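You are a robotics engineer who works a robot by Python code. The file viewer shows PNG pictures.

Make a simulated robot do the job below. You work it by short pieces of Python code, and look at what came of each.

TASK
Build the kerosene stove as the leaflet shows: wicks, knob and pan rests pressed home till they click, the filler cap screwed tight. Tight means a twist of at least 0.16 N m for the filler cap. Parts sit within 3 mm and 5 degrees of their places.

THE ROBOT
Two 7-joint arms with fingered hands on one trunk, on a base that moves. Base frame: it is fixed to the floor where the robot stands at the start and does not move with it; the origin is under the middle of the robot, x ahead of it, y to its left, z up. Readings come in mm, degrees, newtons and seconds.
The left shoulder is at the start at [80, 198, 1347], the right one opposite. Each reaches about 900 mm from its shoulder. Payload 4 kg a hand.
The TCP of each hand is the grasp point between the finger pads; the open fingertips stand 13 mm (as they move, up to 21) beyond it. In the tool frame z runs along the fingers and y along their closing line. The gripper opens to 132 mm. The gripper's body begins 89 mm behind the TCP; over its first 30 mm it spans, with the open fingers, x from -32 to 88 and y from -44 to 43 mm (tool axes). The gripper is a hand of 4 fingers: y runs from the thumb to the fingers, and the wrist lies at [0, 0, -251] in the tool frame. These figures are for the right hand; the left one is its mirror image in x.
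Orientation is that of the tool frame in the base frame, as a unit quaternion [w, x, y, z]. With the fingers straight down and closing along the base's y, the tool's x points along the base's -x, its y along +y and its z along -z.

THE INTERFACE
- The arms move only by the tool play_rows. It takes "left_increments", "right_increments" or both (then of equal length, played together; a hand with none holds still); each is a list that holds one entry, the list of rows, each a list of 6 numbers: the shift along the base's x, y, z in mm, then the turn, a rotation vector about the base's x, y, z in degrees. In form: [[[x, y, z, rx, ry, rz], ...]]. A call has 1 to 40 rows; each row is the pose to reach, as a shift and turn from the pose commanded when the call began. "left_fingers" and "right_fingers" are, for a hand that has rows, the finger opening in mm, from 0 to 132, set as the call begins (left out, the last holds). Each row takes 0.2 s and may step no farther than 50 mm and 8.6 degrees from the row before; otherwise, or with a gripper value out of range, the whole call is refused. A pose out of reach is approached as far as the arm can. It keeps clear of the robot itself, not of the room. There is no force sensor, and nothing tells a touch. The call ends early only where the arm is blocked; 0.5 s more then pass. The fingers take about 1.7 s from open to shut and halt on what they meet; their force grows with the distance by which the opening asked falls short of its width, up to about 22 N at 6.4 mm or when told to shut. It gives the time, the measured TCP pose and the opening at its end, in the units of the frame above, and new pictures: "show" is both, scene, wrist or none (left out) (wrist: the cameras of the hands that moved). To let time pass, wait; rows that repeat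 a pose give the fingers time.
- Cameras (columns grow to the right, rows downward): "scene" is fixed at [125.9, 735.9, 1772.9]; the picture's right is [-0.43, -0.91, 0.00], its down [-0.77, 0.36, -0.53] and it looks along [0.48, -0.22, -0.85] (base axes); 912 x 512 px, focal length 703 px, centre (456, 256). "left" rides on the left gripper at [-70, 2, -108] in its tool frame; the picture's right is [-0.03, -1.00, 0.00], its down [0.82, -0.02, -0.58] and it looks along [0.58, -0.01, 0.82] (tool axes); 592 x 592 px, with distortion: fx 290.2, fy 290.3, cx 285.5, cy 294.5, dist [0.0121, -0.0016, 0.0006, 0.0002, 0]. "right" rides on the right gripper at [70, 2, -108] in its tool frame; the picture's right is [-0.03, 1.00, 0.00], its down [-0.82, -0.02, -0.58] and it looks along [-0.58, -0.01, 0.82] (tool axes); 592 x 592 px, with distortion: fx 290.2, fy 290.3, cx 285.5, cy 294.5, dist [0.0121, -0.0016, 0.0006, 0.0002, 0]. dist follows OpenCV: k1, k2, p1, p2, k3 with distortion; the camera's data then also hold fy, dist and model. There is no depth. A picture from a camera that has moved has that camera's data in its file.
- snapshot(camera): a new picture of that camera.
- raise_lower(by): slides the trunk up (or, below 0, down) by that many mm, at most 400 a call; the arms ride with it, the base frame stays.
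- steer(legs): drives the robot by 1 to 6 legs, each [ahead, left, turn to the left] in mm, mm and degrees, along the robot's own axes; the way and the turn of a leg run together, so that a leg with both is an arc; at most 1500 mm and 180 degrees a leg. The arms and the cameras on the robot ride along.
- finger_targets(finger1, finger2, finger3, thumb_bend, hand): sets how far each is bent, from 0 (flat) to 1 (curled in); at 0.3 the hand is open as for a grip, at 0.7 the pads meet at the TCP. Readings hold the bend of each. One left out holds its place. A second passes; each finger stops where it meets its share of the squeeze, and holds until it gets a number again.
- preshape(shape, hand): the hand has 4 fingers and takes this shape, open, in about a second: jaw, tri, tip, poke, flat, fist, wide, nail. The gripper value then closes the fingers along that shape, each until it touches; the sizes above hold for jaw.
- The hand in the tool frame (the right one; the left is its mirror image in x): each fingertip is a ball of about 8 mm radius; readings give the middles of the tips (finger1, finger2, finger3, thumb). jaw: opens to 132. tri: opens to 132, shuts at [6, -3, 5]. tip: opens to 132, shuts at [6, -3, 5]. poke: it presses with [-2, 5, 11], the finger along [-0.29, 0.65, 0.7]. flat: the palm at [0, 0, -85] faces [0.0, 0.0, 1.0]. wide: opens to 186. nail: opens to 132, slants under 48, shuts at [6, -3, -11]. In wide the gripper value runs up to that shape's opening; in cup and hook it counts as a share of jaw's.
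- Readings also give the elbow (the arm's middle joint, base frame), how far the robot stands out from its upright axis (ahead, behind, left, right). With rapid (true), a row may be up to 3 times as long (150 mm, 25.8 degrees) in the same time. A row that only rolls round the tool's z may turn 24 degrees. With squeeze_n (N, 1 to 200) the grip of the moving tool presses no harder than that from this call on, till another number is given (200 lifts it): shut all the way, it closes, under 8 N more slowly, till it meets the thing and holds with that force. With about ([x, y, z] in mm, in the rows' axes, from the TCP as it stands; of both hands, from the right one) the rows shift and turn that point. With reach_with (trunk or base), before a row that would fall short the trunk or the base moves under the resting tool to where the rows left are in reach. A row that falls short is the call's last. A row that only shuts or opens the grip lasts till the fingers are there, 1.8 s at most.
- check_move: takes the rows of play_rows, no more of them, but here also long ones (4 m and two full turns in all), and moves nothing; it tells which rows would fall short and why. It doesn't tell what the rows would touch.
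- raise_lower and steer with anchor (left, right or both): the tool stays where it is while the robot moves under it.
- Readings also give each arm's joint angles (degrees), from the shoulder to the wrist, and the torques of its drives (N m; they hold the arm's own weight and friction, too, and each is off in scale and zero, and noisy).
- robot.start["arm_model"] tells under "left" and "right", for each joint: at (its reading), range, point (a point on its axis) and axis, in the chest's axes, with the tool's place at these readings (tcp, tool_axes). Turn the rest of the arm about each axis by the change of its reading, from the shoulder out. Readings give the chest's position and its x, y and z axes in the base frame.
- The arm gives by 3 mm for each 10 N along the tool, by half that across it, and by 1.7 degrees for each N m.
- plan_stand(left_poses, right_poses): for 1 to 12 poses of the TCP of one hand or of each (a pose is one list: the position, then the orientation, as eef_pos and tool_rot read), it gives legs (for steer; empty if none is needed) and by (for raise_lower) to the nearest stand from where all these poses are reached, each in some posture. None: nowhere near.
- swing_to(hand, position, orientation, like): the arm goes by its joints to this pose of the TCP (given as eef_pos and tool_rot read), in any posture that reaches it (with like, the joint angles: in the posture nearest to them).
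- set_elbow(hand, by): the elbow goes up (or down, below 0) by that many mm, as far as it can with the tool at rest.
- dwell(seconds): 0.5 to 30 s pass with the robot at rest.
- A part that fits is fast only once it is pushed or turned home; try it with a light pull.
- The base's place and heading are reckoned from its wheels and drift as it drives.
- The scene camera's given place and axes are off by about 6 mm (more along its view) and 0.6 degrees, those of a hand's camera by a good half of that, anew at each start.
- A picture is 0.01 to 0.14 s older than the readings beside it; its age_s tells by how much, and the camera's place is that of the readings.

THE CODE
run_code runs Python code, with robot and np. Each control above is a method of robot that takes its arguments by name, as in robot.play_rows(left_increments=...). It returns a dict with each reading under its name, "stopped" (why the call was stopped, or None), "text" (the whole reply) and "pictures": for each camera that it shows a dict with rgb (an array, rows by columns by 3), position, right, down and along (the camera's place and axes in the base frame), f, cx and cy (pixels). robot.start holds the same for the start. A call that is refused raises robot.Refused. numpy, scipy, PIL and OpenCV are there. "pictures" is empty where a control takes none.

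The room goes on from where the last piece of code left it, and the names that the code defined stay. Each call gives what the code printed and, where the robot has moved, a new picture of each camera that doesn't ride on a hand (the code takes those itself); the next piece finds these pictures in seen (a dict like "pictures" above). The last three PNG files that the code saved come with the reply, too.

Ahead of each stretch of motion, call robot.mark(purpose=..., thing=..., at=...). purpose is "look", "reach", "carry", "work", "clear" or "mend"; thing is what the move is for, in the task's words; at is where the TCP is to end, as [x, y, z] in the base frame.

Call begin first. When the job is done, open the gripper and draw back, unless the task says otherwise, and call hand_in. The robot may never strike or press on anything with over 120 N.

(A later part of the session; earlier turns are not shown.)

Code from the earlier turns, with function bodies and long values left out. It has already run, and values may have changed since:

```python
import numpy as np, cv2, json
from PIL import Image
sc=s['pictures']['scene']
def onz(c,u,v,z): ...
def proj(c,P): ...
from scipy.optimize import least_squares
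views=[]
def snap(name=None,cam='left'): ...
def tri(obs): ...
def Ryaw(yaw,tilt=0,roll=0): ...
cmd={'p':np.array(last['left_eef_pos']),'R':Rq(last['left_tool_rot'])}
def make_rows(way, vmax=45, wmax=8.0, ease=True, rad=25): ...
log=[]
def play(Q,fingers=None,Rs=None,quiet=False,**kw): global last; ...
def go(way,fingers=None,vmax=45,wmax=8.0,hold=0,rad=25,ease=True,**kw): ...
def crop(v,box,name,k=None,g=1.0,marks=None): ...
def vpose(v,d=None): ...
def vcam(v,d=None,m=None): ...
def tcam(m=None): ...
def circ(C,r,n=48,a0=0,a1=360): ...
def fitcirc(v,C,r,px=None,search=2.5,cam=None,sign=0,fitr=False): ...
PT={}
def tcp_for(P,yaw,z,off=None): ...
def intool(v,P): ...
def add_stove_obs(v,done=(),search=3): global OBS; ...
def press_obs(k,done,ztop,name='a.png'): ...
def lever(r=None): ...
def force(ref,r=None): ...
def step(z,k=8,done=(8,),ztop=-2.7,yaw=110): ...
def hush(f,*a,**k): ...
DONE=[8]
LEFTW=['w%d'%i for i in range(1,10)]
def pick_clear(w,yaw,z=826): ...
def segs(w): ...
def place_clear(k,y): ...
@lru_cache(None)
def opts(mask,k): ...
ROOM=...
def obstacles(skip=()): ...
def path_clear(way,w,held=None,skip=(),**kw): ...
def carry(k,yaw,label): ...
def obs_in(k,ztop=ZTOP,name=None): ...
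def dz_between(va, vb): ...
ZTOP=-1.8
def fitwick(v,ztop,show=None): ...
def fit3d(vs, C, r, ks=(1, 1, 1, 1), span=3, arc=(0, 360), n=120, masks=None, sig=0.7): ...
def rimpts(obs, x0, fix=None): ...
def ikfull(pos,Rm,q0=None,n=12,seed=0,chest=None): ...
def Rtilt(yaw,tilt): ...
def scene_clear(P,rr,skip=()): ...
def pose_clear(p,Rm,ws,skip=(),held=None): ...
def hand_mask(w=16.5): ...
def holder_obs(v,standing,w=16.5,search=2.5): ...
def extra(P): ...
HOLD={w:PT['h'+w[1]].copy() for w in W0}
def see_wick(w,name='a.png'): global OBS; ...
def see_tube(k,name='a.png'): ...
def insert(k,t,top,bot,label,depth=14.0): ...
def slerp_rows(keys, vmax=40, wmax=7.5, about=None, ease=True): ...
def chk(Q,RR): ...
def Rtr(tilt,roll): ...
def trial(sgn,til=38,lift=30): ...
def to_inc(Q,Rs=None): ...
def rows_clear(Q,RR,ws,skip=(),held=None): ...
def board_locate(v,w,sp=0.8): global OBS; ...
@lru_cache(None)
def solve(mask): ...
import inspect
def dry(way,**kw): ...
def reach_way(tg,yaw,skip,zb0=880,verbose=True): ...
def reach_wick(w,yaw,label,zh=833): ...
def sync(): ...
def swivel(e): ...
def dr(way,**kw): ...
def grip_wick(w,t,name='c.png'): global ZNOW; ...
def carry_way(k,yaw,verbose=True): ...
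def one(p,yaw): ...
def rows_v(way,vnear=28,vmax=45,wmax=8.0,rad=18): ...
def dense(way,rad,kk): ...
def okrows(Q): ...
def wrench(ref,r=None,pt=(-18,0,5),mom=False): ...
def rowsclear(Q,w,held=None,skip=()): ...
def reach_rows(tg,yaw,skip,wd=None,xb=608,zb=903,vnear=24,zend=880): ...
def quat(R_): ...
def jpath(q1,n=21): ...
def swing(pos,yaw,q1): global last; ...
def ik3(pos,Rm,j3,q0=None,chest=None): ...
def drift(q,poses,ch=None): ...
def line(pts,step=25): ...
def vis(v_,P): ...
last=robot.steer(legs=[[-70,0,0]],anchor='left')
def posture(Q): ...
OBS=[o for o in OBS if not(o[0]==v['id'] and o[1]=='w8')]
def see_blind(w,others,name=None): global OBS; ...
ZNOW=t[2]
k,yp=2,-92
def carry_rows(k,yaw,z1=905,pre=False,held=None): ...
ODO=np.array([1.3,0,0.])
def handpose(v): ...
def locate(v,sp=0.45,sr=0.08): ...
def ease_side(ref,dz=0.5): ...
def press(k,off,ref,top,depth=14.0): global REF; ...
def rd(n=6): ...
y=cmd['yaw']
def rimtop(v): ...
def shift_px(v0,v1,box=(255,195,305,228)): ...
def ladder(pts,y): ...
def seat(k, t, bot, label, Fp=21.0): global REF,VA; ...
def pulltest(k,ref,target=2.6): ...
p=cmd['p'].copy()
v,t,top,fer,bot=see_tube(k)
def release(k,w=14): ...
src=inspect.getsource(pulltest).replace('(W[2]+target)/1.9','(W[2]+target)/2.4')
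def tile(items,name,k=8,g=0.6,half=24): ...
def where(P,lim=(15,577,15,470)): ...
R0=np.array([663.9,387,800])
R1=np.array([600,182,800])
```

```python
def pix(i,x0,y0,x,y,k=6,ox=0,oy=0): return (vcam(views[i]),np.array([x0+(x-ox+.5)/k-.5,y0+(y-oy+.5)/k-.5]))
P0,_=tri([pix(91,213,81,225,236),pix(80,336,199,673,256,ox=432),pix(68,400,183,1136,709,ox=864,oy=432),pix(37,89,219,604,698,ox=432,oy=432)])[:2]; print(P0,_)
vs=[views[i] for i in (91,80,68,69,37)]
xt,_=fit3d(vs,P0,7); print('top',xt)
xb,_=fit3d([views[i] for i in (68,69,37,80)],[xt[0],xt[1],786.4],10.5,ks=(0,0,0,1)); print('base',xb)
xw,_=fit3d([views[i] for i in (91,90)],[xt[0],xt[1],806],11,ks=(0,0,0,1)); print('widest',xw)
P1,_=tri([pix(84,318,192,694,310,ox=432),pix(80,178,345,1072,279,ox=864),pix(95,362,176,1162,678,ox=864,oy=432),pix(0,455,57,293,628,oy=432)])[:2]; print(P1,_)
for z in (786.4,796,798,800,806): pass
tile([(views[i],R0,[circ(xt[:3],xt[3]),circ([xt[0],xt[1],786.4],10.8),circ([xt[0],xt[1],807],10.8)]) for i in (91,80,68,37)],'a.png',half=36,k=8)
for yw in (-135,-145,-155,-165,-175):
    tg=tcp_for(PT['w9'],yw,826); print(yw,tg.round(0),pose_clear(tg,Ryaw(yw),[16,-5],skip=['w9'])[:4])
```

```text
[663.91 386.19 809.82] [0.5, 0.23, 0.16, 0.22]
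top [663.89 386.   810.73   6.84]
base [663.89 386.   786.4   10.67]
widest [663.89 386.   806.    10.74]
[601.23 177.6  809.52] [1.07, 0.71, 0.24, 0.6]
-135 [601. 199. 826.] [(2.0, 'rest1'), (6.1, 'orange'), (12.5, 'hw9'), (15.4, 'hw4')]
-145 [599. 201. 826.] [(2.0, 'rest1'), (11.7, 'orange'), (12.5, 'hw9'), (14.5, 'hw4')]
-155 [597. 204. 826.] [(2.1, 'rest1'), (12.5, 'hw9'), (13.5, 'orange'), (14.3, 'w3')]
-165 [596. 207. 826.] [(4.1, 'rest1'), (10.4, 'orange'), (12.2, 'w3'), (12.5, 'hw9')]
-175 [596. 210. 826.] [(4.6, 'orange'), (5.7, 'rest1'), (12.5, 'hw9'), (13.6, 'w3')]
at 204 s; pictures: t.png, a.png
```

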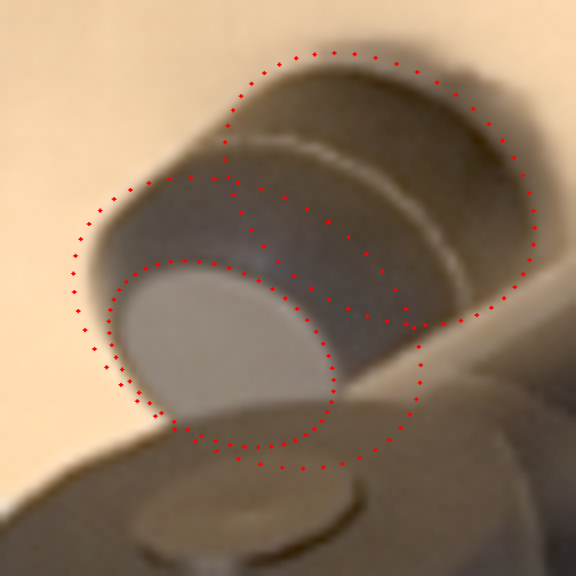

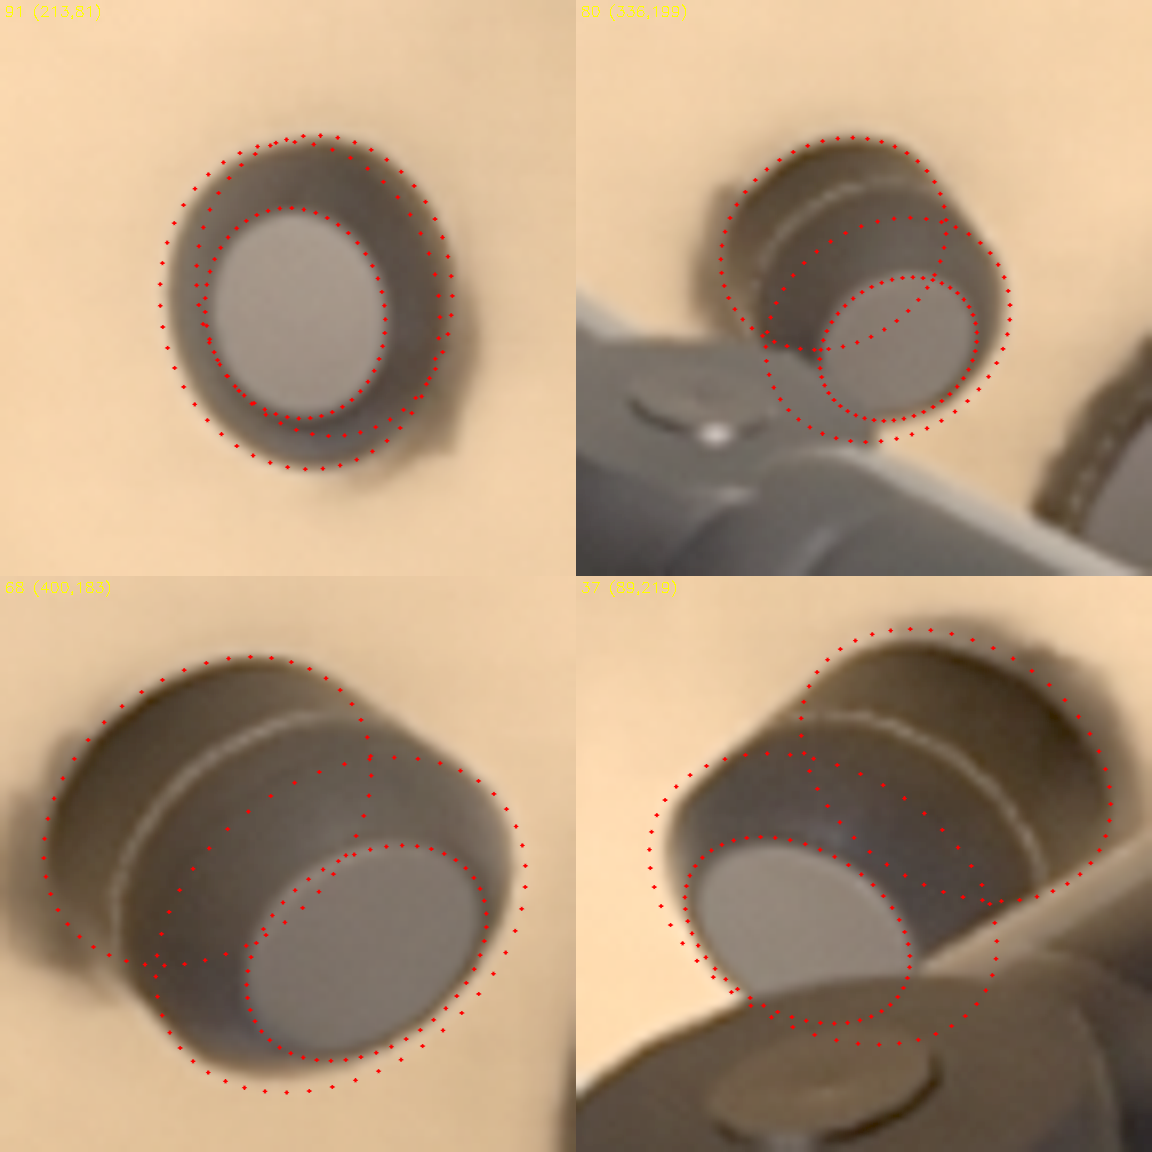

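```python
PT['rest0']=np.array([663.9,386.1,810.4]); PT['rest1']=np.array([601.2,177.7,810.4])
ROOM['rest1']=(PT['rest1'],9,810.5); ROOM['rest0']=(PT['rest0'],10.6,810.5)
def reach_rows(tg,yaw,skip,wd=None,zend=905,via=None):
    p0=cmd['p'].copy(); y0=cmd['yaw']; wd=last['left_gripper_width'] if wd is None else wd; g=np.array([605.5,599.5]); sk=list(skip)+['U%d'%k for k in range(10)]
    p_start=path_clear([(p0+[0,0,60],y0)],wd,skip=sk)[0][0]; Y=lambda f:y0+(yaw-y0)*f
    for zs,f in ((945,0),(955,.5),(965,1),(980,1),(995,1)):
        way=[(np.r_[p0[:2],zs],y0)]
        if f and p0[1]>620: way+=[(np.r_[(1-f)*(p0[:2]*.65+np.array([600,470])*.35)+f*g,zs+12],Y(.12))]
        way+=[(np.array([600,470.,940]),Y(.42))]+(via or [])+[(np.r_[tg[:2],zend],yaw),(tg,yaw)]
        Q=make_rows(way,rad=18); pc=rowsclear(Q,wd,skip=sk); dp=min([d for d,n in pc if n[0]=='P']+[99])
        if dp>=min(9.5,p_start-.3): break
    r_=okrows(Q); print('reach z',zs,len(Q),pc,r_,posture(Q)); assert r_=='ok'; return Q,pc
k,yp,w,yw=1,-80,'w9',-165
tg=tcp_for(PT[w],yw,833)-ODO; Q,pc=reach_rows(tg,yw,[w]); print(pose_clear(tcp_for(PT[w],yw,826),Ryaw(yw),[16,-5],skip=[w])[:4])
assert pc[0][0]>6
robot.mark(purpose='reach',thing='eighth wick',at=list(map(float,tcp_for(PT[w],yw,826))))
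play(np.vstack([Q,Q[-1]])); assert not last['stopped']
def see_blind(w,others,name=None):
    global OBS
    v=snap(); mk=[]
    for o in others:
        c,rr,P,scv=fitcirc(v,PT[o],4.75,search=3); 
        if scv>9: OBS.append((v['id'],o,c,.35)); mk.append(P)
    o,m2=holder_obs(v,LEFTW,last['left_gripper_width'],search=3); OBS+=[(a,b,c,d if d<.4 else 1.0) for a,b,c,d in o]
    locate(v,sp=0.7); t=intool(v,PT[w]); print('wick in tool',t)
    if name: crop(v,(20,150,420,400),name,3,0.7,mk+m2+[proj(vcam(v),circ(PT[w],4.75))])
    return v,t
v,t=see_blind(w,('w2','w3'),'a.png')
```

```text
reach z 955 16 [(8.9, 'P0'), (12.1, 'orange'), (13.4, 'rest1'), (14.9, 'w3')] ok zone j1-3 [ 32. -31.  62.] | j4 min 47 j6 max 142 j7 -113..-91 | end [ 14. -21.  45.  73. 140. 119. -99.]
[(7.6, 'rest1'), (10.4, 'orange'), (12.2, 'w3'), (12.5, 'hw9')]
t 208.6 stop None tcp [595.8, 206.8, 832.1] err [ 0.97 -0.33 -0.9 ] yaw -164.7 zax [0. 0.] w 17.0 bend [0.65, 0.65, 0.65, 0.65]
   tips [[-18.7, 15.5, 5.4], [19.0, 15.8, 5.4], [18.3, -15.7, 5.0], [-17.2, -16.1, 5.1]] j [14.4, -21.9, 45.5, 72.5, 140.1, 118.3, -98.5] tq [1.31, 9.29, 13.48, 6.73, -0.1, 0.0, 0.04] chest z 1381.9
locate [ 0.18  0.41  0.55  0.02  0.01 -0.01] [('h1', [-0.1, -0.0]), ('h4', [0.6, 0.2])] pose-cmd [ 2.11 -0.19 -0.41]
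wick in tool [-17.27   0.11   3.91]
at 209 s; pictures: scene, a.png
```

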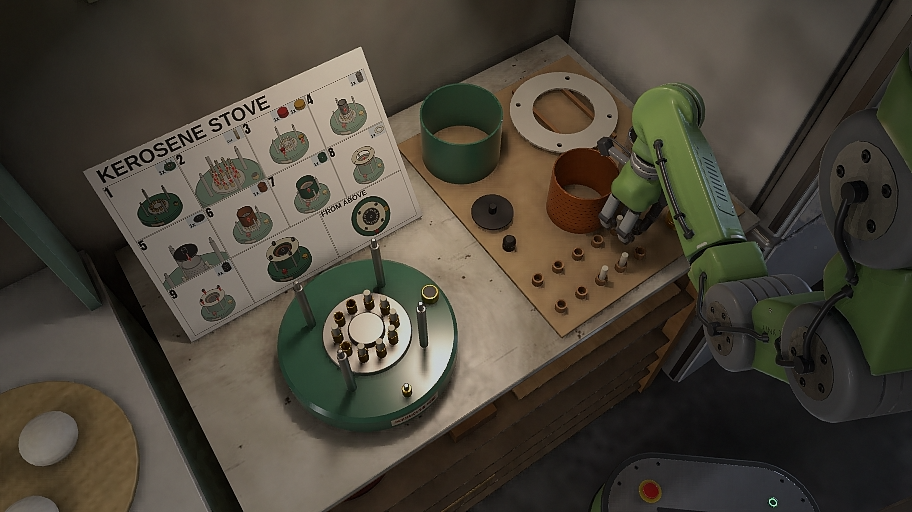

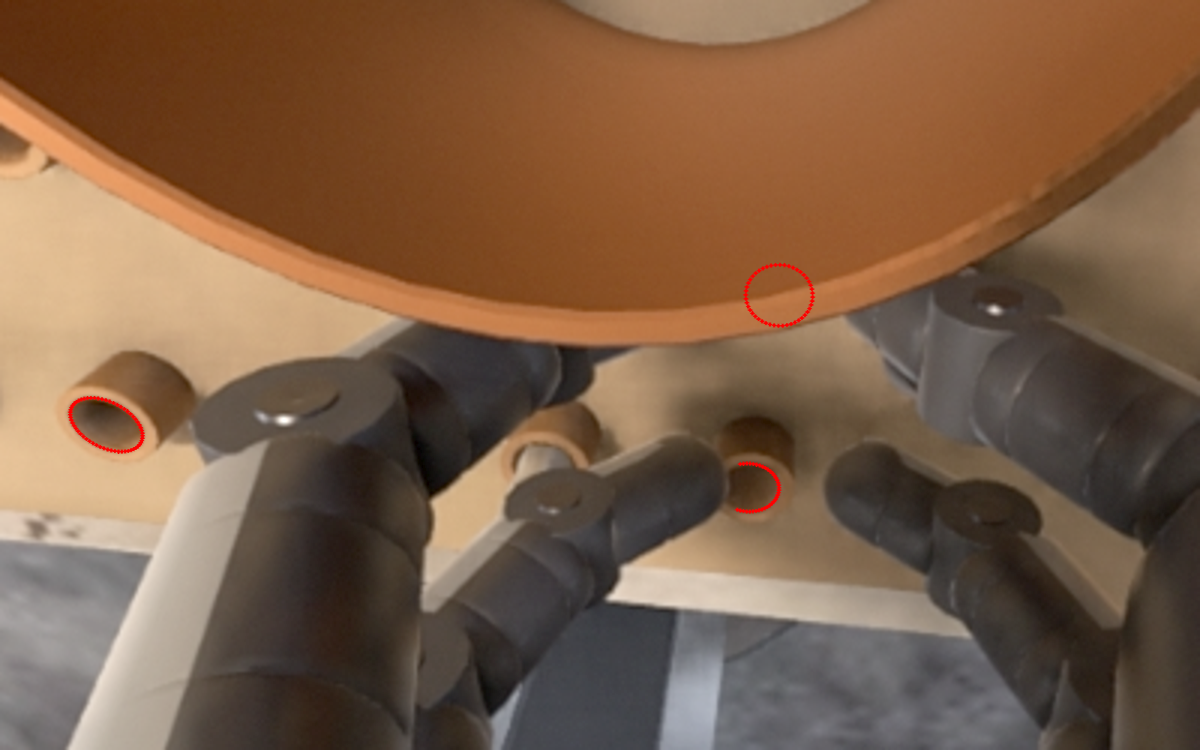

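```python
from scipy.ndimage import map_coordinates, gaussian_filter
def edgepts(v,C,r,n=180,search=3,thr=12,mask=None,ang=None,cam=None,sig=0.6):
    cam=cam or vcam(v); a=np.arange(n)*2*np.pi/n; X=np.c_[C[0]+r*np.cos(a),C[1]+r*np.sin(a),np.full(n,C[2])]
    front=(X-np.array(cam['position']))@np.array(cam['along'])>15
    P=proj(cam,X); T=np.roll(P,-1,0)-np.roll(P,1,0); N=np.c_[T[:,1],-T[:,0]]; N/=np.linalg.norm(N,axis=1)[:,None]+1e-9
    if 'sm' not in v: v['sm']=[gaussian_filter(v['rgb'][...,c].astype(float),sig) for c in range(3)]
    h,w_=v['rgb'].shape[:2]; s=np.arange(-search-1,search+1.01,.25); out=[]
    for i in range(n):
        if not front[i] or not(4<P[i,0]<w_-5 and 4<P[i,1]<h-5): continue
        if mask is not None and not mask(P[i],X[i]): continue
        q=P[i]+s[:,None]*N[i]; I=np.array([map_coordinates(c,[q[:,1],q[:,0]],order=1) for c in v['sm']])
        g=np.linalg.norm(I[:,4:]-I[:,:-4],axis=0); ss=s[2:-2]; j=g[1:-1].argmax()+1
        if g[j]<thr or j<=1 or j>=len(g)-2: continue
        lo,hi=max(j-3,0),min(j+4,len(g)); wv=np.clip(g[lo:hi]-.6*g[j],0,None); out.append(P[i]+N[i]*(wv@ss[lo:hi])/wv.sum())
    return np.array(out).reshape(-1,2)
def circres(cam,pts,C,r):
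    # distance (px) of picture points from the projected horizontal circle
    Q=np.array([onz(cam,*p_,C[2]) for p_ in pts]); d=Q-C; d[:,2]=0; u_=d/np.linalg.norm(d,axis=1)[:,None]; X=C+u_*r
    P=proj(cam,X); T=proj(cam,X+np.c_[-u_[:,1],u_[:,0],0*u_[:,0]]*.3)-P; N=np.c_[T[:,1],-T[:,0]]; N/=np.linalg.norm(N,axis=1)[:,None]
    return ((pts-P)*N).sum(1)
def fingermask(v,marg=3):
    # picture region covered by the hand, from the fingertip readings
    m=np.zeros((592,592),np.uint8); m[475:]=1; c=tcam()
    for tp in v['tips']:
        yt=abs(tp[1]); s_=np.sign(tp[1]); x=np.sign(tp[0])*18
        K=np.array([[x,s_*yt,5,9.5],[x,s_*(yt*0.84+17.3),-13,11.5],[x,s_*(yt*.4+34),-44,13.5],[x,s_*29,-88,14]])
        for a,b in zip(K[:-1],K[1:]):
            for t_ in np.linspace(0,1,14):
                q=a+(b-a)*t_; 
                d=np.linalg.norm(q[:3]-c['position']); dep=(q[:3]-c['position'])@np.array(c['along'])
                if dep<20: continue
                p_=proj(c,q[:3])[0]; cv2.circle(m,(int(p_[0]),int(p_[1])),int(290*q[3]/dep*(d/dep)**.5+marg),1,-1)
    return m
import time; t0=time.time()
OC=np.array([681.2,245,883.]); use=[92,93,94,v['id'],91,80,81]
for i in use:
    vv=views[i]; fm=fingermask(vv)
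    E1=edgepts(vv,OC,53.5,search=5,mask=lambda p,X:p[1]<470 and (i in(92,93,94,v['id']) or not fm[int(p[1]),int(p[0])])); E2=edgepts(vv,np.r_[OC[:2],786.4],51.3,search=4,mask=lambda p,X:not fm[int(p[1]),int(p[0])])
    vv['E']=(E1,E2); print(i,len(E1),len(E2))
crop(v,(0,0,592,400),'a.png',2,.7,list(v['E'])+[(proj(vcam(v),circ(OC,53.5,100)),(0,255,0))]); vv=views[91]; crop(vv,(250,0,592,330),'b.png',3,.7,list(vv['E'])); vv=views[80]; crop(vv,(200,270,450,500),'c.png',4,.7,list(vv['E'])); print(time.time()-t0)
```

```text
92 29 50
93 25 48
94 11 41
119 43 48
91 84 120
80 54 47
81 1 14
2.7907469272613525
at 209 s; pictures: a.png, b.png, c.png
```

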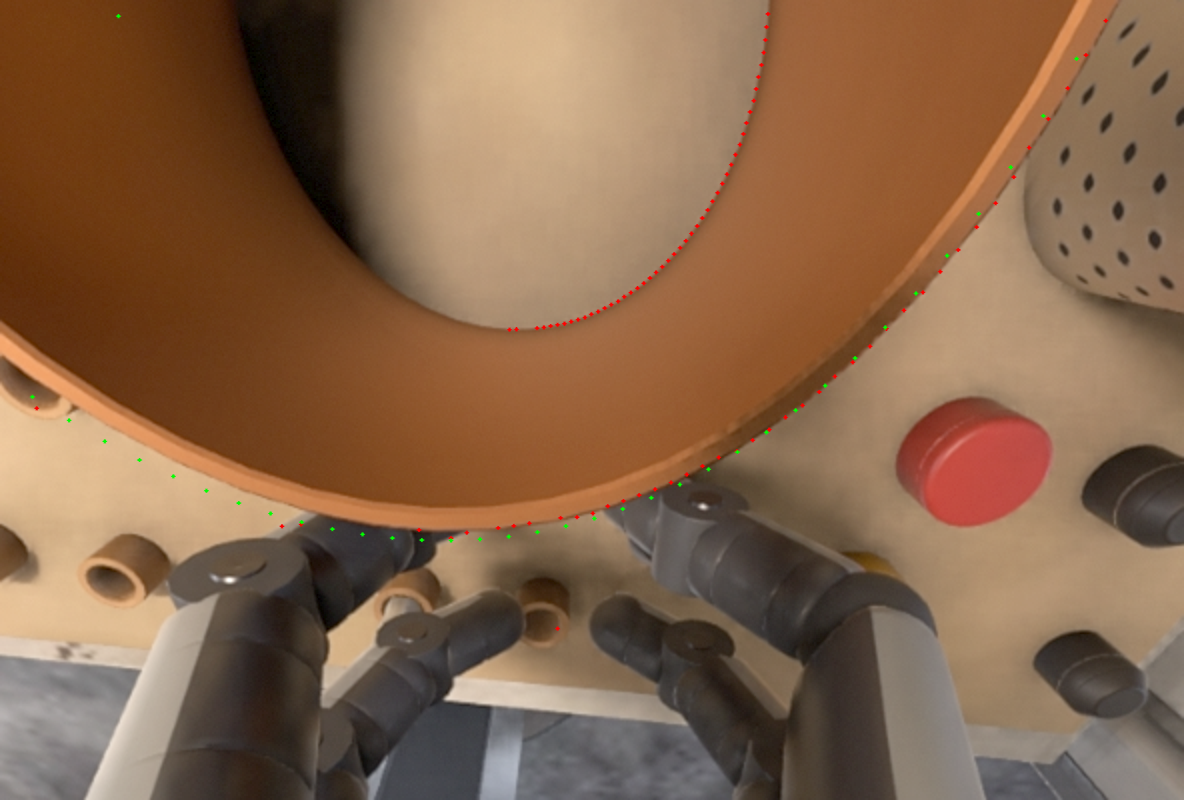

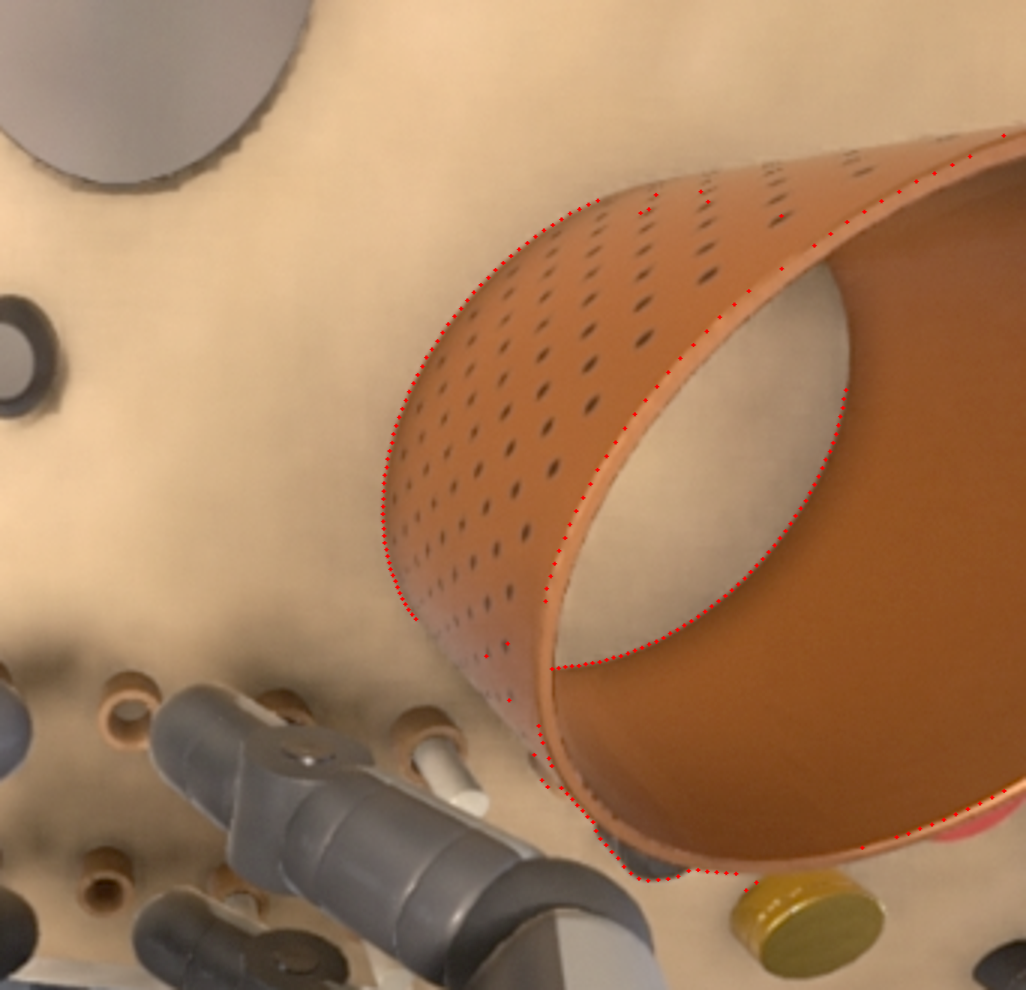

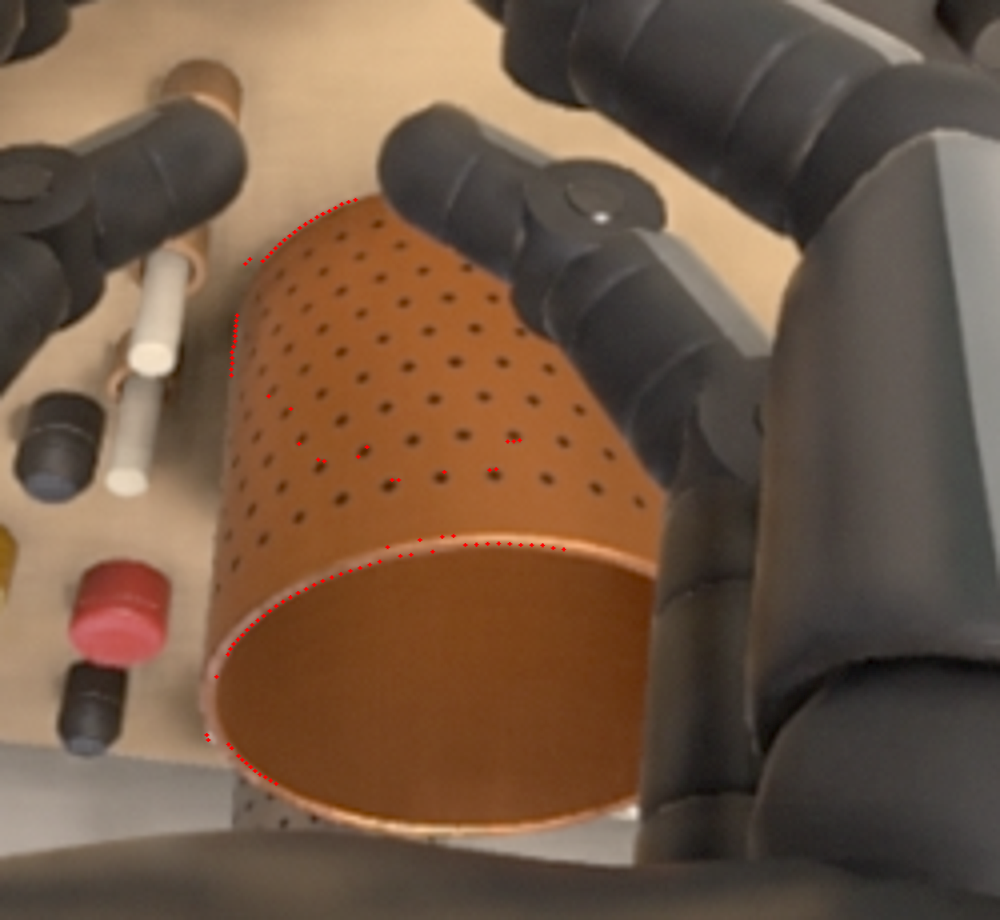

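```python
def toolrays(pts):
    c=tcam(); o=np.array(c['position']); return o,np.array([onz(c,*p_,o[2]+100)-o if 0 else rayd(c,p_) for p_ in pts]).reshape(-1,3)
def rayd(c,p_):
    K=np.array([[c['f'],0,c['cx']],[0,c.get('fy',c['f']),c['cy']],[0,0,1.]]); x=cv2.undistortPoints(np.array([[p_]],float),K,np.array(c.get('dist',[0]*5),float))[0,0]
    d=x[0]*np.array(c['right'])+x[1]*np.array(c['down'])+np.array(c['along']); return d/np.linalg.norm(d)
def cres(v,d,rays,C,r):
    p,R_=vpose(v,d); o=p+R_.apply(rays[0]); D=R_.apply(rays[1]); s=(C[2]-o[2])/D[:,2]; X=o+D*s[:,None]; e=X[:,:2]-C[:2]; n=np.linalg.norm(e,axis=1); u_=np.c_[e/n[:,None],0*n]
    T=np.c_[-u_[:,1],u_[:,0],0*n]; m=np.cross(T,D); m/=np.linalg.norm(m,axis=1)[:,None]
    return (n-r)*np.abs((u_*m).sum(1))*290/s      # about pixels
def jointfit(vs,x0,circles,free,sp=.6,sr=.08,sig=.5,dec=1):
    # circles: list of (view,points,fun(x)->(C,r))
    RY=[toolrays(p_[::dec]) for v_,p_,f_ in circles]; ids=[v_['id'] for v_ in vs]; x0=np.array(x0,float); free=np.array(free,bool); nf=free.sum()
    LM={i:[o for o in OBS if o[0]==i] for i in ids}
    def un(y): x=x0.copy(); x[free]=y[:nf]; return x,y[nf:].reshape(-1,6)
    def f(y,det=False):
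        x,D=un(y); res=[]
        for (v_,p_,f_),ry in zip(circles,RY):
            if len(ry[1]): res.append(cres(v_,D[ids.index(v_['id'])],ry,*f_(x))/sig/max(1,np.sqrt(len(ry[1])/12)) if not det else cres(v_,D[ids.index(v_['id'])],ry,*f_(x)))
        if det: return res
        for v_,d in zip(vs,D):
            ob=LM[v_['id']]
            if ob: res.append(((proj(vcam(v_,d),np.array([PT[o[1]] for o in ob]))-np.array([o[2] for o in ob]))/np.array([o[3] for o in ob])[:,None]).ravel())
            s_=sp if v_['id']>=91 or v_['id']<80 else 1.5
            res+=[d[:3]/s_,d[3:]/sr]
        return np.concatenate(res)
    y0=np.r_[x0[free],np.ravel([v_.get('d',np.zeros(6)) for v_ in vs])]; r_=least_squares(f,y0,loss='soft_l1',f_scale=1,x_scale='jac'); x,D=un(r_.x)
    for v_,d in zip(vs,D): v_['d']=d
    sd=np.sqrt(np.diag(np.linalg.pinv(r_.jac.T@r_.jac)))
    print('x',x,'+-',sd[:nf],'med px',[round(float(np.median(np.abs(e))),2) for e in f(r_.x,True)]); return x
def side(v,C,near):
    o=np.array(vcam(v)['position'])[:2]
    return lambda X:((X[:2]-C[:2])@(o-X[:2])>4*np.linalg.norm(o-X[:2])) if near else ((X[:2]-C[:2])@(o-X[:2])<-4*np.linalg.norm(o-X[:2]))
def seen_through(v,X,C,r):
    o=np.array(vcam(v)['position']); q=o+(X-o)*(C[2]-o[2])/(X[2]-o[2]); return np.linalg.norm(q[:2]-C[:2])<r-2
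xo=np.array([683.,244.,883.,52.8,51.]); vsO=[views[i] for i in (92,93,94,119,91)]
for it,se in enumerate((7,3,2)):
    cs=[]
    for vv in vsO:
        C=xo[:3]; fm=fingermask(vv); far=side(vv,C,False); nr=side(vv,C,True); ok=lambda p:not fm[int(p[1]),int(p[0])]
        E1=edgepts(vv,C,xo[3],search=se,thr=15,mask=lambda p,X:far(X) and (vv['id']!=91 or ok(p)))
        E2=edgepts(vv,np.r_[C[:2],786.4],xo[4],search=min(se,4),thr=15,mask=lambda p,X:far(X) and seen_through(vv,X,C,xo[4]))
        E3=edgepts(vv,np.r_[C[:2],786.4],xo[3],search=min(se,4),thr=15,mask=lambda p,X:nr(X) and ok(p))
        cs+=[(vv,E1,lambda x:(x[:3],x[3])),(vv,E2,lambda x:(np.r_[x[:2],786.4],x[4])),(vv,E3,lambda x:(np.r_[x[:2],786.4],x[3]))]; vv['E']=(E1,E2,E3)
    xo=jointfit(vsO,xo,cs,[1]*5)
print([(vv['id'],vv['d']) for vv in vsO]); print(intool(v,PT['w9']), intool(views[94],PT['w8']))
crop(v,(0,0,592,400),'a.png',2,.7,list(v['E'])+[(proj(vcam(v),circ(xo[:3],xo[3],100)),(0,255,0))])
```

```text
x [682.08 243.46 879.28  54.65  50.03] +- [0.23 0.19 0.45 0.35 0.16] med px [0.78, 0.45, 0.63, 0.42, 0.6, 0.34, 0.82, 0.16, 1.17, 0.26, 0.07]
x [682.39 243.75 879.73  54.72  50.3 ] +- [0.22 0.18 0.4  0.34 0.14] med px [0.51, 0.41, 0.66, 0.41, 0.39, 0.19, 0.5, 0.1, 0.92, 0.3, 0.05]
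x [682.44 243.82 879.95  54.67  50.39] +- [0.22 0.18 0.37 0.32 0.13] med px [0.48, 0.37, 0.46, 0.39, 0.53, 0.19, 0.48, 0.08, 0.86, 0.31, 0.05]
[(92, array([ 2.24,  0.74,  1.59, -0.46,  0.01,  0.2 ])), (93, array([ 1.83,  0.66,  0.62, -0.44,  0.05,  0.2 ])), (94, array([ 1.52,  0.12, -0.44,  0.05, -0.01, -0.06])), (119, array([-0.14,  0.11, -0.48,  0.31,  0.06, -0.1 ])), (91, array([-0.34,  2.74,  2.71,  0.19,  0.04,  0.  ]))]
[-17.65   0.34   2.89] [-17.59   0.86  -1.82]
at 209 s; pictures: a.png
```

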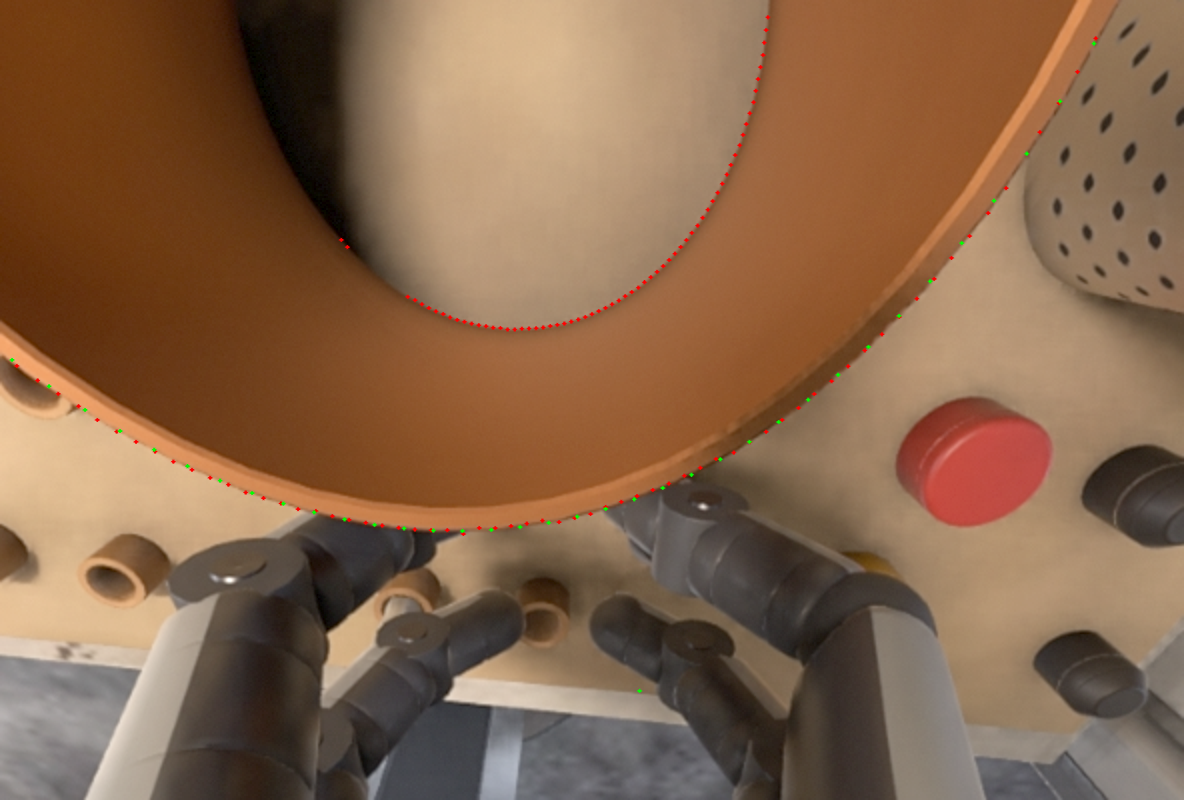

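```python
sn=snap(cam='scene')
print('sleeve shift px',shift_px(sc,sn,(545,145,600,232)),'green',shift_px(sc,sn,(415,80,505,185)),'stove',shift_px(sc,sn,(275,385,400,435)))
for i in range(91,97):
    views[i].pop('hp',None); views[i]['d']=np.zeros(6)
v['d']=np.zeros(6)
xo=np.array([682.4,243.8,881.,54,50.5,54,682.4,243.8]); vsO=[views[i] for i in (92,93,94,119,91)]
for it,se in enumerate((5,2.5)):
    cs=[]
    for vv in vsO:
        E1,E2,E3=vv['E']
        cs+=[(vv,E1,lambda x:(x[:3],x[3])),(vv,E2,lambda x:(np.r_[x[6:8],786.4],x[4])),(vv,E3,lambda x:(np.r_[x[6:8],786.4],x[5]))]
    xo=jointfit(vsO,xo,cs,[1]*8); break
print([(vv['id'],vv['d']) for vv in vsO]); print(intool(v,PT['w9']), intool(views[94],PT['w8']))
```

```text
sleeve shift px (array([-0.02, -0.01]), 0.98) green (array([ 0.01, -0.02]), 1.0) stove (array([-0.01, -0.01]), 1.0)
x [682.04 243.34 879.54  54.54  50.85  54.4  682.76 244.22] +- [0.3  0.21 0.61 0.55 0.17 0.4  0.24 0.18] med px [0.42, 0.12, 0.48, 0.18, 0.48, 0.18, 0.55, 0.18, 0.78, 0.31, 0.07]
[(92, array([ 0.68,  0.61,  1.2 , -0.19,  0.  ,  0.07])), (93, array([ 0.32,  0.51,  0.28, -0.2 ,  0.04,  0.09])), (94, array([ 0.06, -0.03, -0.73,  0.26, -0.01, -0.15])), (119, array([-0.34, -0.06, -0.96,  0.54,  0.02, -0.17])), (91, array([-0.18,  3.09,  2.99,  0.13,  0.01,  0.01]))]
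[-17.89   0.46   2.45] [-17.74   1.06  -2.11]
at 209 s; pictures: none, as the robot has not moved
```

```python
t=np.array([-17.5,0.3,3.3]); y=cmd['yaw']; e=t-np.array([-18.25,0.3,ZTOP]); d=Ryaw(y).apply(e); print(e)
go([(cmd['p']+d*[1,1,.4],y),(cmd['p']+d,y)],vmax=5,quiet=True,rad=2,hold=0)
v,t=see_blind(w,('w2','w3'),'a.png'); print(last['left_eef_pos'],cmd['p'])
C=xo[:3]; far=side(v,C,False)
E1=edgepts(v,C,xo[3],search=6,thr=15,mask=lambda p,X:far(X)); E2=edgepts(v,np.r_[xo[6:8],786.4],xo[4],search=3,thr=15,mask=lambda p,X:far(X) and seen_through(v,X,C,xo[4]))
jointfit([v],xo,[(v,E1,lambda x:(x[:3],x[3])),(v,E2,lambda x:(np.r_[x[6:8],786.4],x[4]))],[0]*8); print(v['d'],intool(v,PT[w]))
```

```text
[0.75 0.   5.1 ]
locate [-0.09 -0.29 -0.19 -0.01 -0.    0.01] [('h1', [0.0, -0.0]), ('h4', [-0.1, 0.0])] pose-cmd [ 2.48 -0.89 -0.14]
wick in tool [-17.84   0.91  -0.92]
[595.4, 206.1, 827.5] [594.11 206.94 827.9 ]
x [682.04 243.34 879.54  54.54  50.85  54.4  682.76 244.22] +- [] med px [0.87, 0.13]
[-0.39 -0.29 -0.87  0.18  0.   -0.03] [-18.13   0.85  -1.58]
at 209 s; pictures: scene, a.png
```

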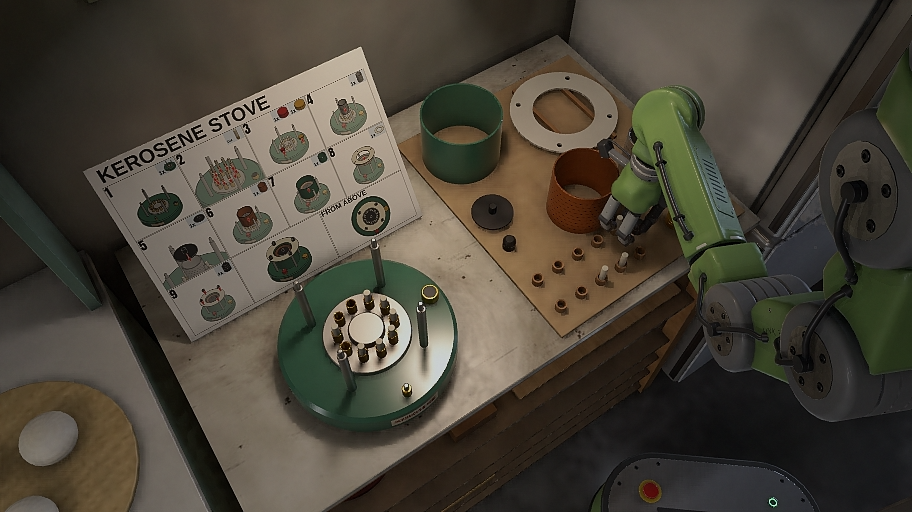

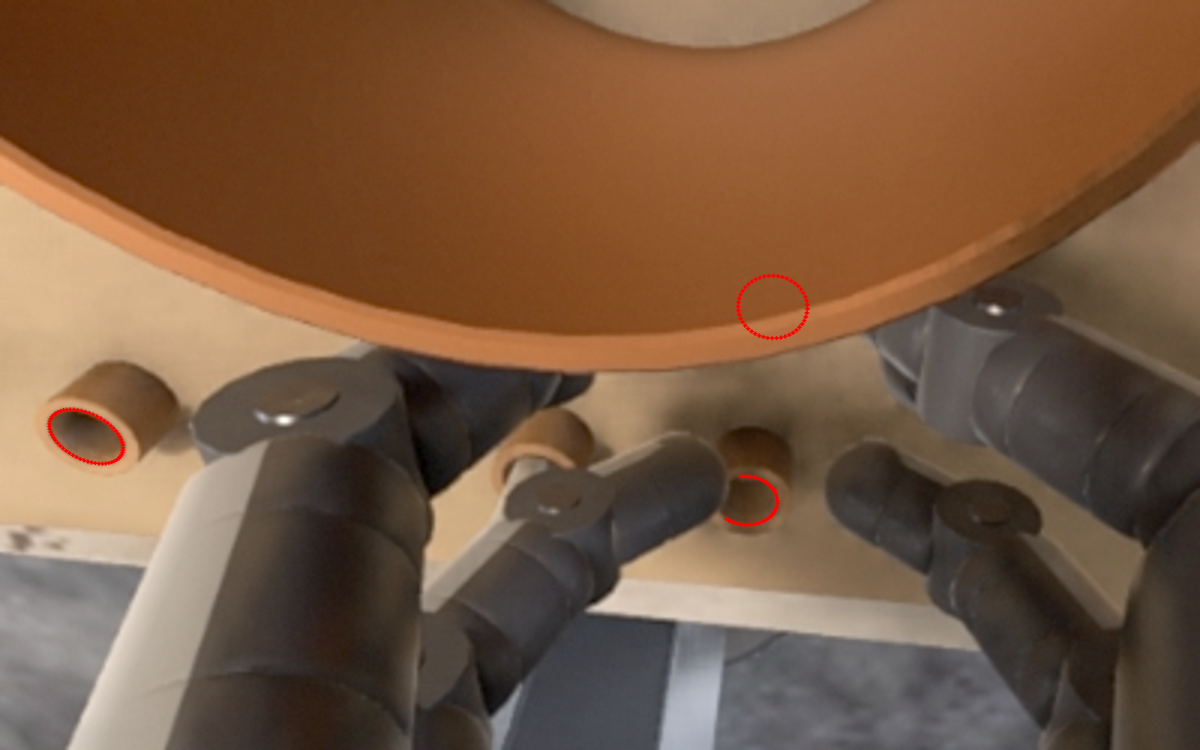

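```python
ZNOW=-1.4
play(np.array([np.r_[cmd['p'],y]]),fingers=0,quiet=True,squeeze_n=8); LEFTW.remove(w); print('tips',last['left_fingertips'],last['left_gripper_width'])
tg=tcp_for(PT['U%d'%k],yp,903,off=(-18.1,0.5))
robot.mark(purpose='carry',thing='eighth wick to its tube',at=[float(tg[0]),float(tg[1]),875.])
p0=cmd['p'].copy(); play(np.array([np.r_[p0+[0,0,z],y] for z in (6,18,30,36)]),quiet=True)
v=snap(); top,fer,bot,m2=fitwick(v,ZNOW); crop(v,(215,160,345,280),'c.png',9,0.8,m2)
for yy in (-70,-75,-80,-85,-90,-100,-110,-120,-130,-140,-150):
    print(yy,[pose_clear(tcp_for(PT['U1'],yy,874),Ryaw(yy),[ww],skip=['U1'])[:3] for ww in (-5,14)])
```

```text
tips [[-17.6, 11.8, 5.3], [17.5, 6.2, 5.6], [17.9, -7.4, 5.8], [-18.2, -13.8, 4.9]] 6.1
wick top [-18.03  -0.39  -1.4 ] fer [-18.13  -0.63  28.6 ] bot [-17.65  -0.38  39.6 ] sc 21 7 9
-70 [[(-1.0, 'U9'), (3.4, 'U0'), (5.4, 'U2')], [(0.6, 'U9'), (5.6, 'U0'), (5.9, 'U2')]]
-75 [[(0.1, 'U9'), (3.4, 'U0'), (4.0, 'U2')], [(3.4, 'U9'), (4.1, 'U2'), (4.8, 'U0')]]
-80 [[(1.1, 'U9'), (2.6, 'U2'), (3.6, 'U0')], [(2.2, 'U2'), (4.4, 'U0'), (6.5, 'U9')]]
-85 [[(0.4, 'U9'), (1.3, 'U2'), (4.1, 'U0')], [(0.3, 'U2'), (4.2, 'U0'), (4.7, 'U9')]]
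-90 [[(-0.5, 'U9'), (-0.1, 'U2'), (4.9, 'U0')], [(-1.8, 'U2'), (1.8, 'U9'), (4.3, 'U0')]]
-100 [[(-3.0, 'U9'), (-2.4, 'U2'), (7.3, 'U0')], [(-5.8, 'U2'), (-2.4, 'U9'), (5.4, 'U0')]]
-110 [[(-3.7, 'U2'), (-3.0, 'U9'), (10.3, 'U0')], [(-8.4, 'U2'), (-6.4, 'U9'), (7.2, 'U0')]]
-120 [[(-4.0, 'U2'), (-0.3, 'U9'), (9.7, 'U0')], [(-8.7, 'U2'), (-6.0, 'U9'), (5.6, 'U0')]]
-130 [[(-3.1, 'U2'), (4.3, 'U9'), (9.3, 'U0')], [(-7.6, 'U2'), (-1.4, 'U9'), (4.5, 'U0')]]
-140 [[(-1.2, 'U2'), (9.1, 'U0'), (10.5, 'U9')], [(-3.6, 'U2'), (3.8, 'U0'), (4.7, 'U9')]]
-150 [[(1.4, 'U2'), (8.9, 'U0'), (11.5, 'P0')], [(0.4, 'U2'), (3.5, 'U0'), (5.8, 'U3')]]
at 212 s; pictures: scene, c.png
```

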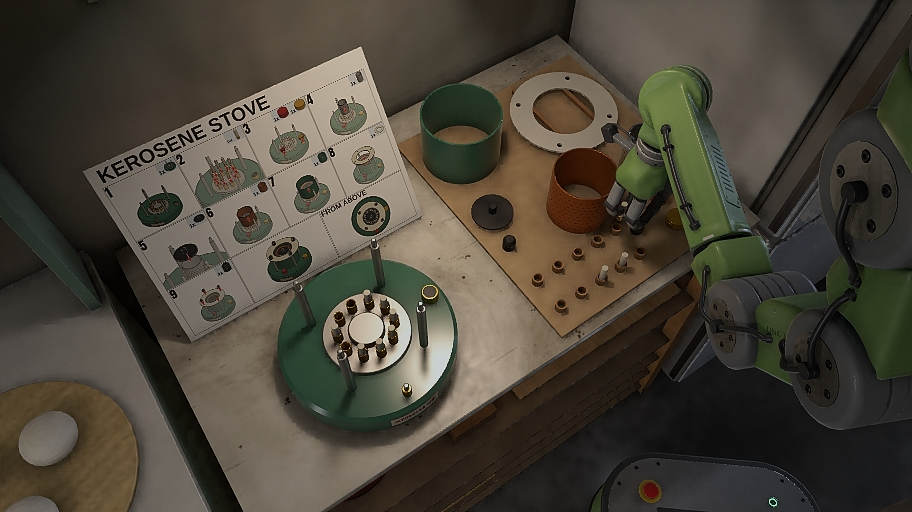

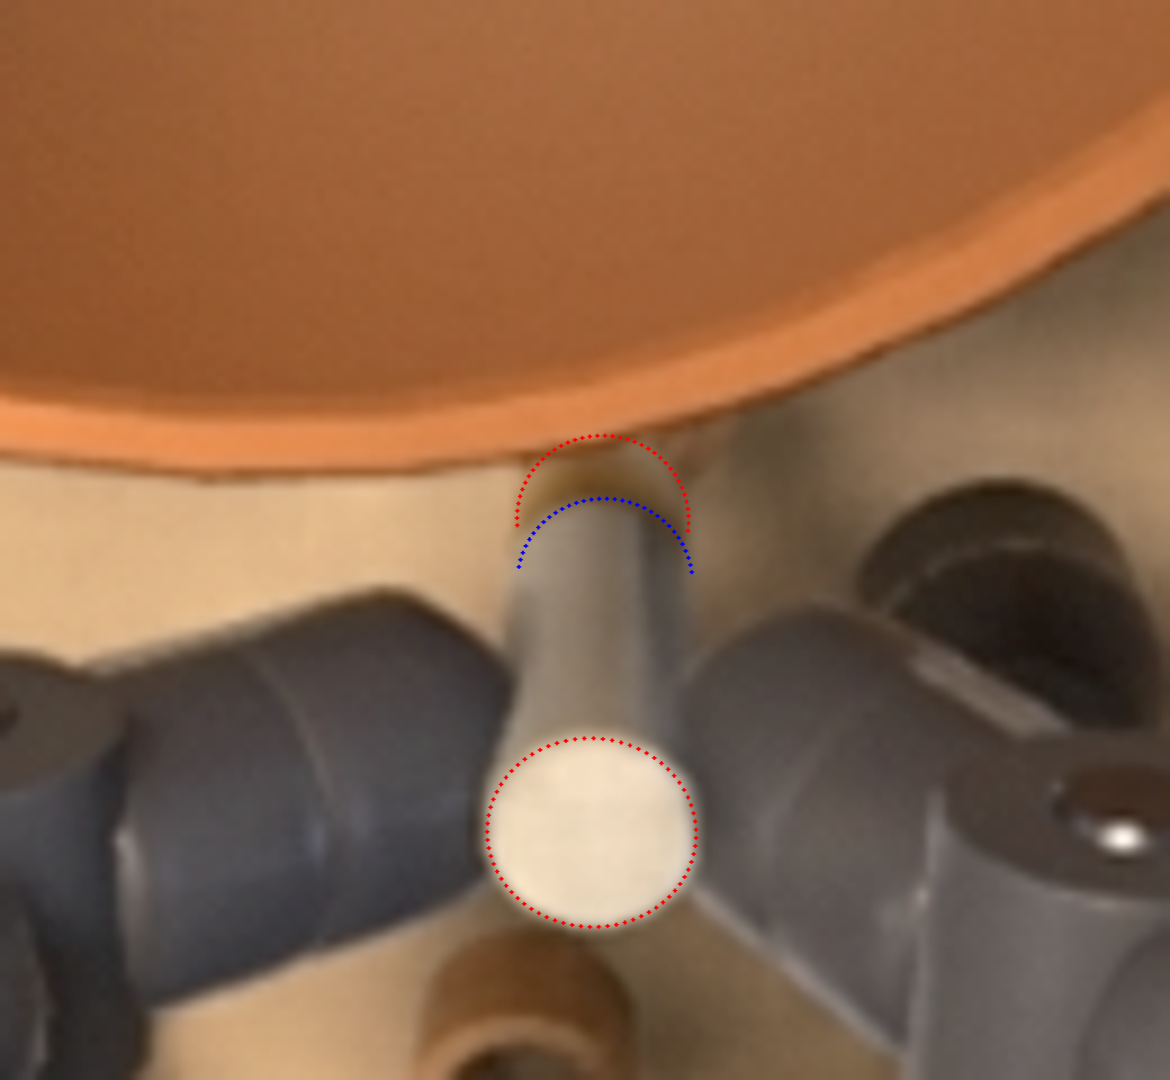

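```python
print(last['left_gripper_width'],last['left_fingertips'])
_tf=tcp_for
src=inspect.getsource(carry_rows).replace("off=(-18.1,0.5)); p0","off=(-18.1,0.5))-np.array([2.0,-0.6,0]); p0"); exec(src)
Q=carry_rows(k,yp)
play(np.vstack([Q,Q[-1]])); assert not last['stopped']
v,t,top,fer,bot=see_tube(k); print([(j,intool(v,PT['U%d'%j])) for j in (0,2,9)],last['left_fingertips']); crop(v,(160,130,420,390),'b.png',4,0.7)
```

```text
4.5 [[-17.9, 9.3, 3.6], [18.4, 3.5, 4.5], [18.3, -7.4, 4.9], [-18.6, -11.4, 4.4]]
carry z 955 [(9.7, 'P3'), (11.5, 'orange'), (14.0, 'U9'), (14.4, 'U2')] 15 ok zone j1-3 [ 26. -31.  61.] | j4 min 47 j6 max 141 j7 -110..-77 | end [ 76.  20.  31.  47. 138. 122. -77.]
t 215.6 stop None tcp [627.3, 672.2, 903.5] err [-0.14  0.63  0.5 ] yaw -79.8 zax [-0.32 -0.03] w 4.6 bend [0.69, 0.71, 0.71, 0.67]
   tips [[-17.9, 9.3, 3.6], [18.4, 3.5, 4.5], [18.3, -7.4, 4.9], [-18.6, -11.4, 4.4]] j [75.9, 19.6, 31.6, 47.2, 137.8, 121.9, -77.2] tq [0.69, 20.26, 16.37, 6.69, -0.17, 0.02, 0.12] chest z 1382.4
locate [ 0.11 -0.37 -0.05 -0.01 -0.    0.01] [('U1', [-0.2, -0.1]), ('U3', [0.1, 0.1])] pose-cmd [1.57 0.47 0.19]
foot fit dropped [-19.65  -0.71  39.6 ]
wick top [-18.16  -0.38  -1.4 ] fer [-18.59  -0.42  28.6 ] bot [-18.5   -0.44  39.6 ] sc 10 17 14
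tube in tool [-16.92   0.    45.06]
[(0, array([ 7.87, -7.38, 45.  ])), (2, array([-32.63,  20.5 ,  45.18])), (9, array([32.24,  1.24, 45.  ]))] [[-17.9, 9.3, 3.6], [18.4, 3.5, 4.5], [18.3, -7.4, 4.9], [-18.6, -11.4, 4.4]]
at 216 s; pictures: scene, a.png, b.png
```

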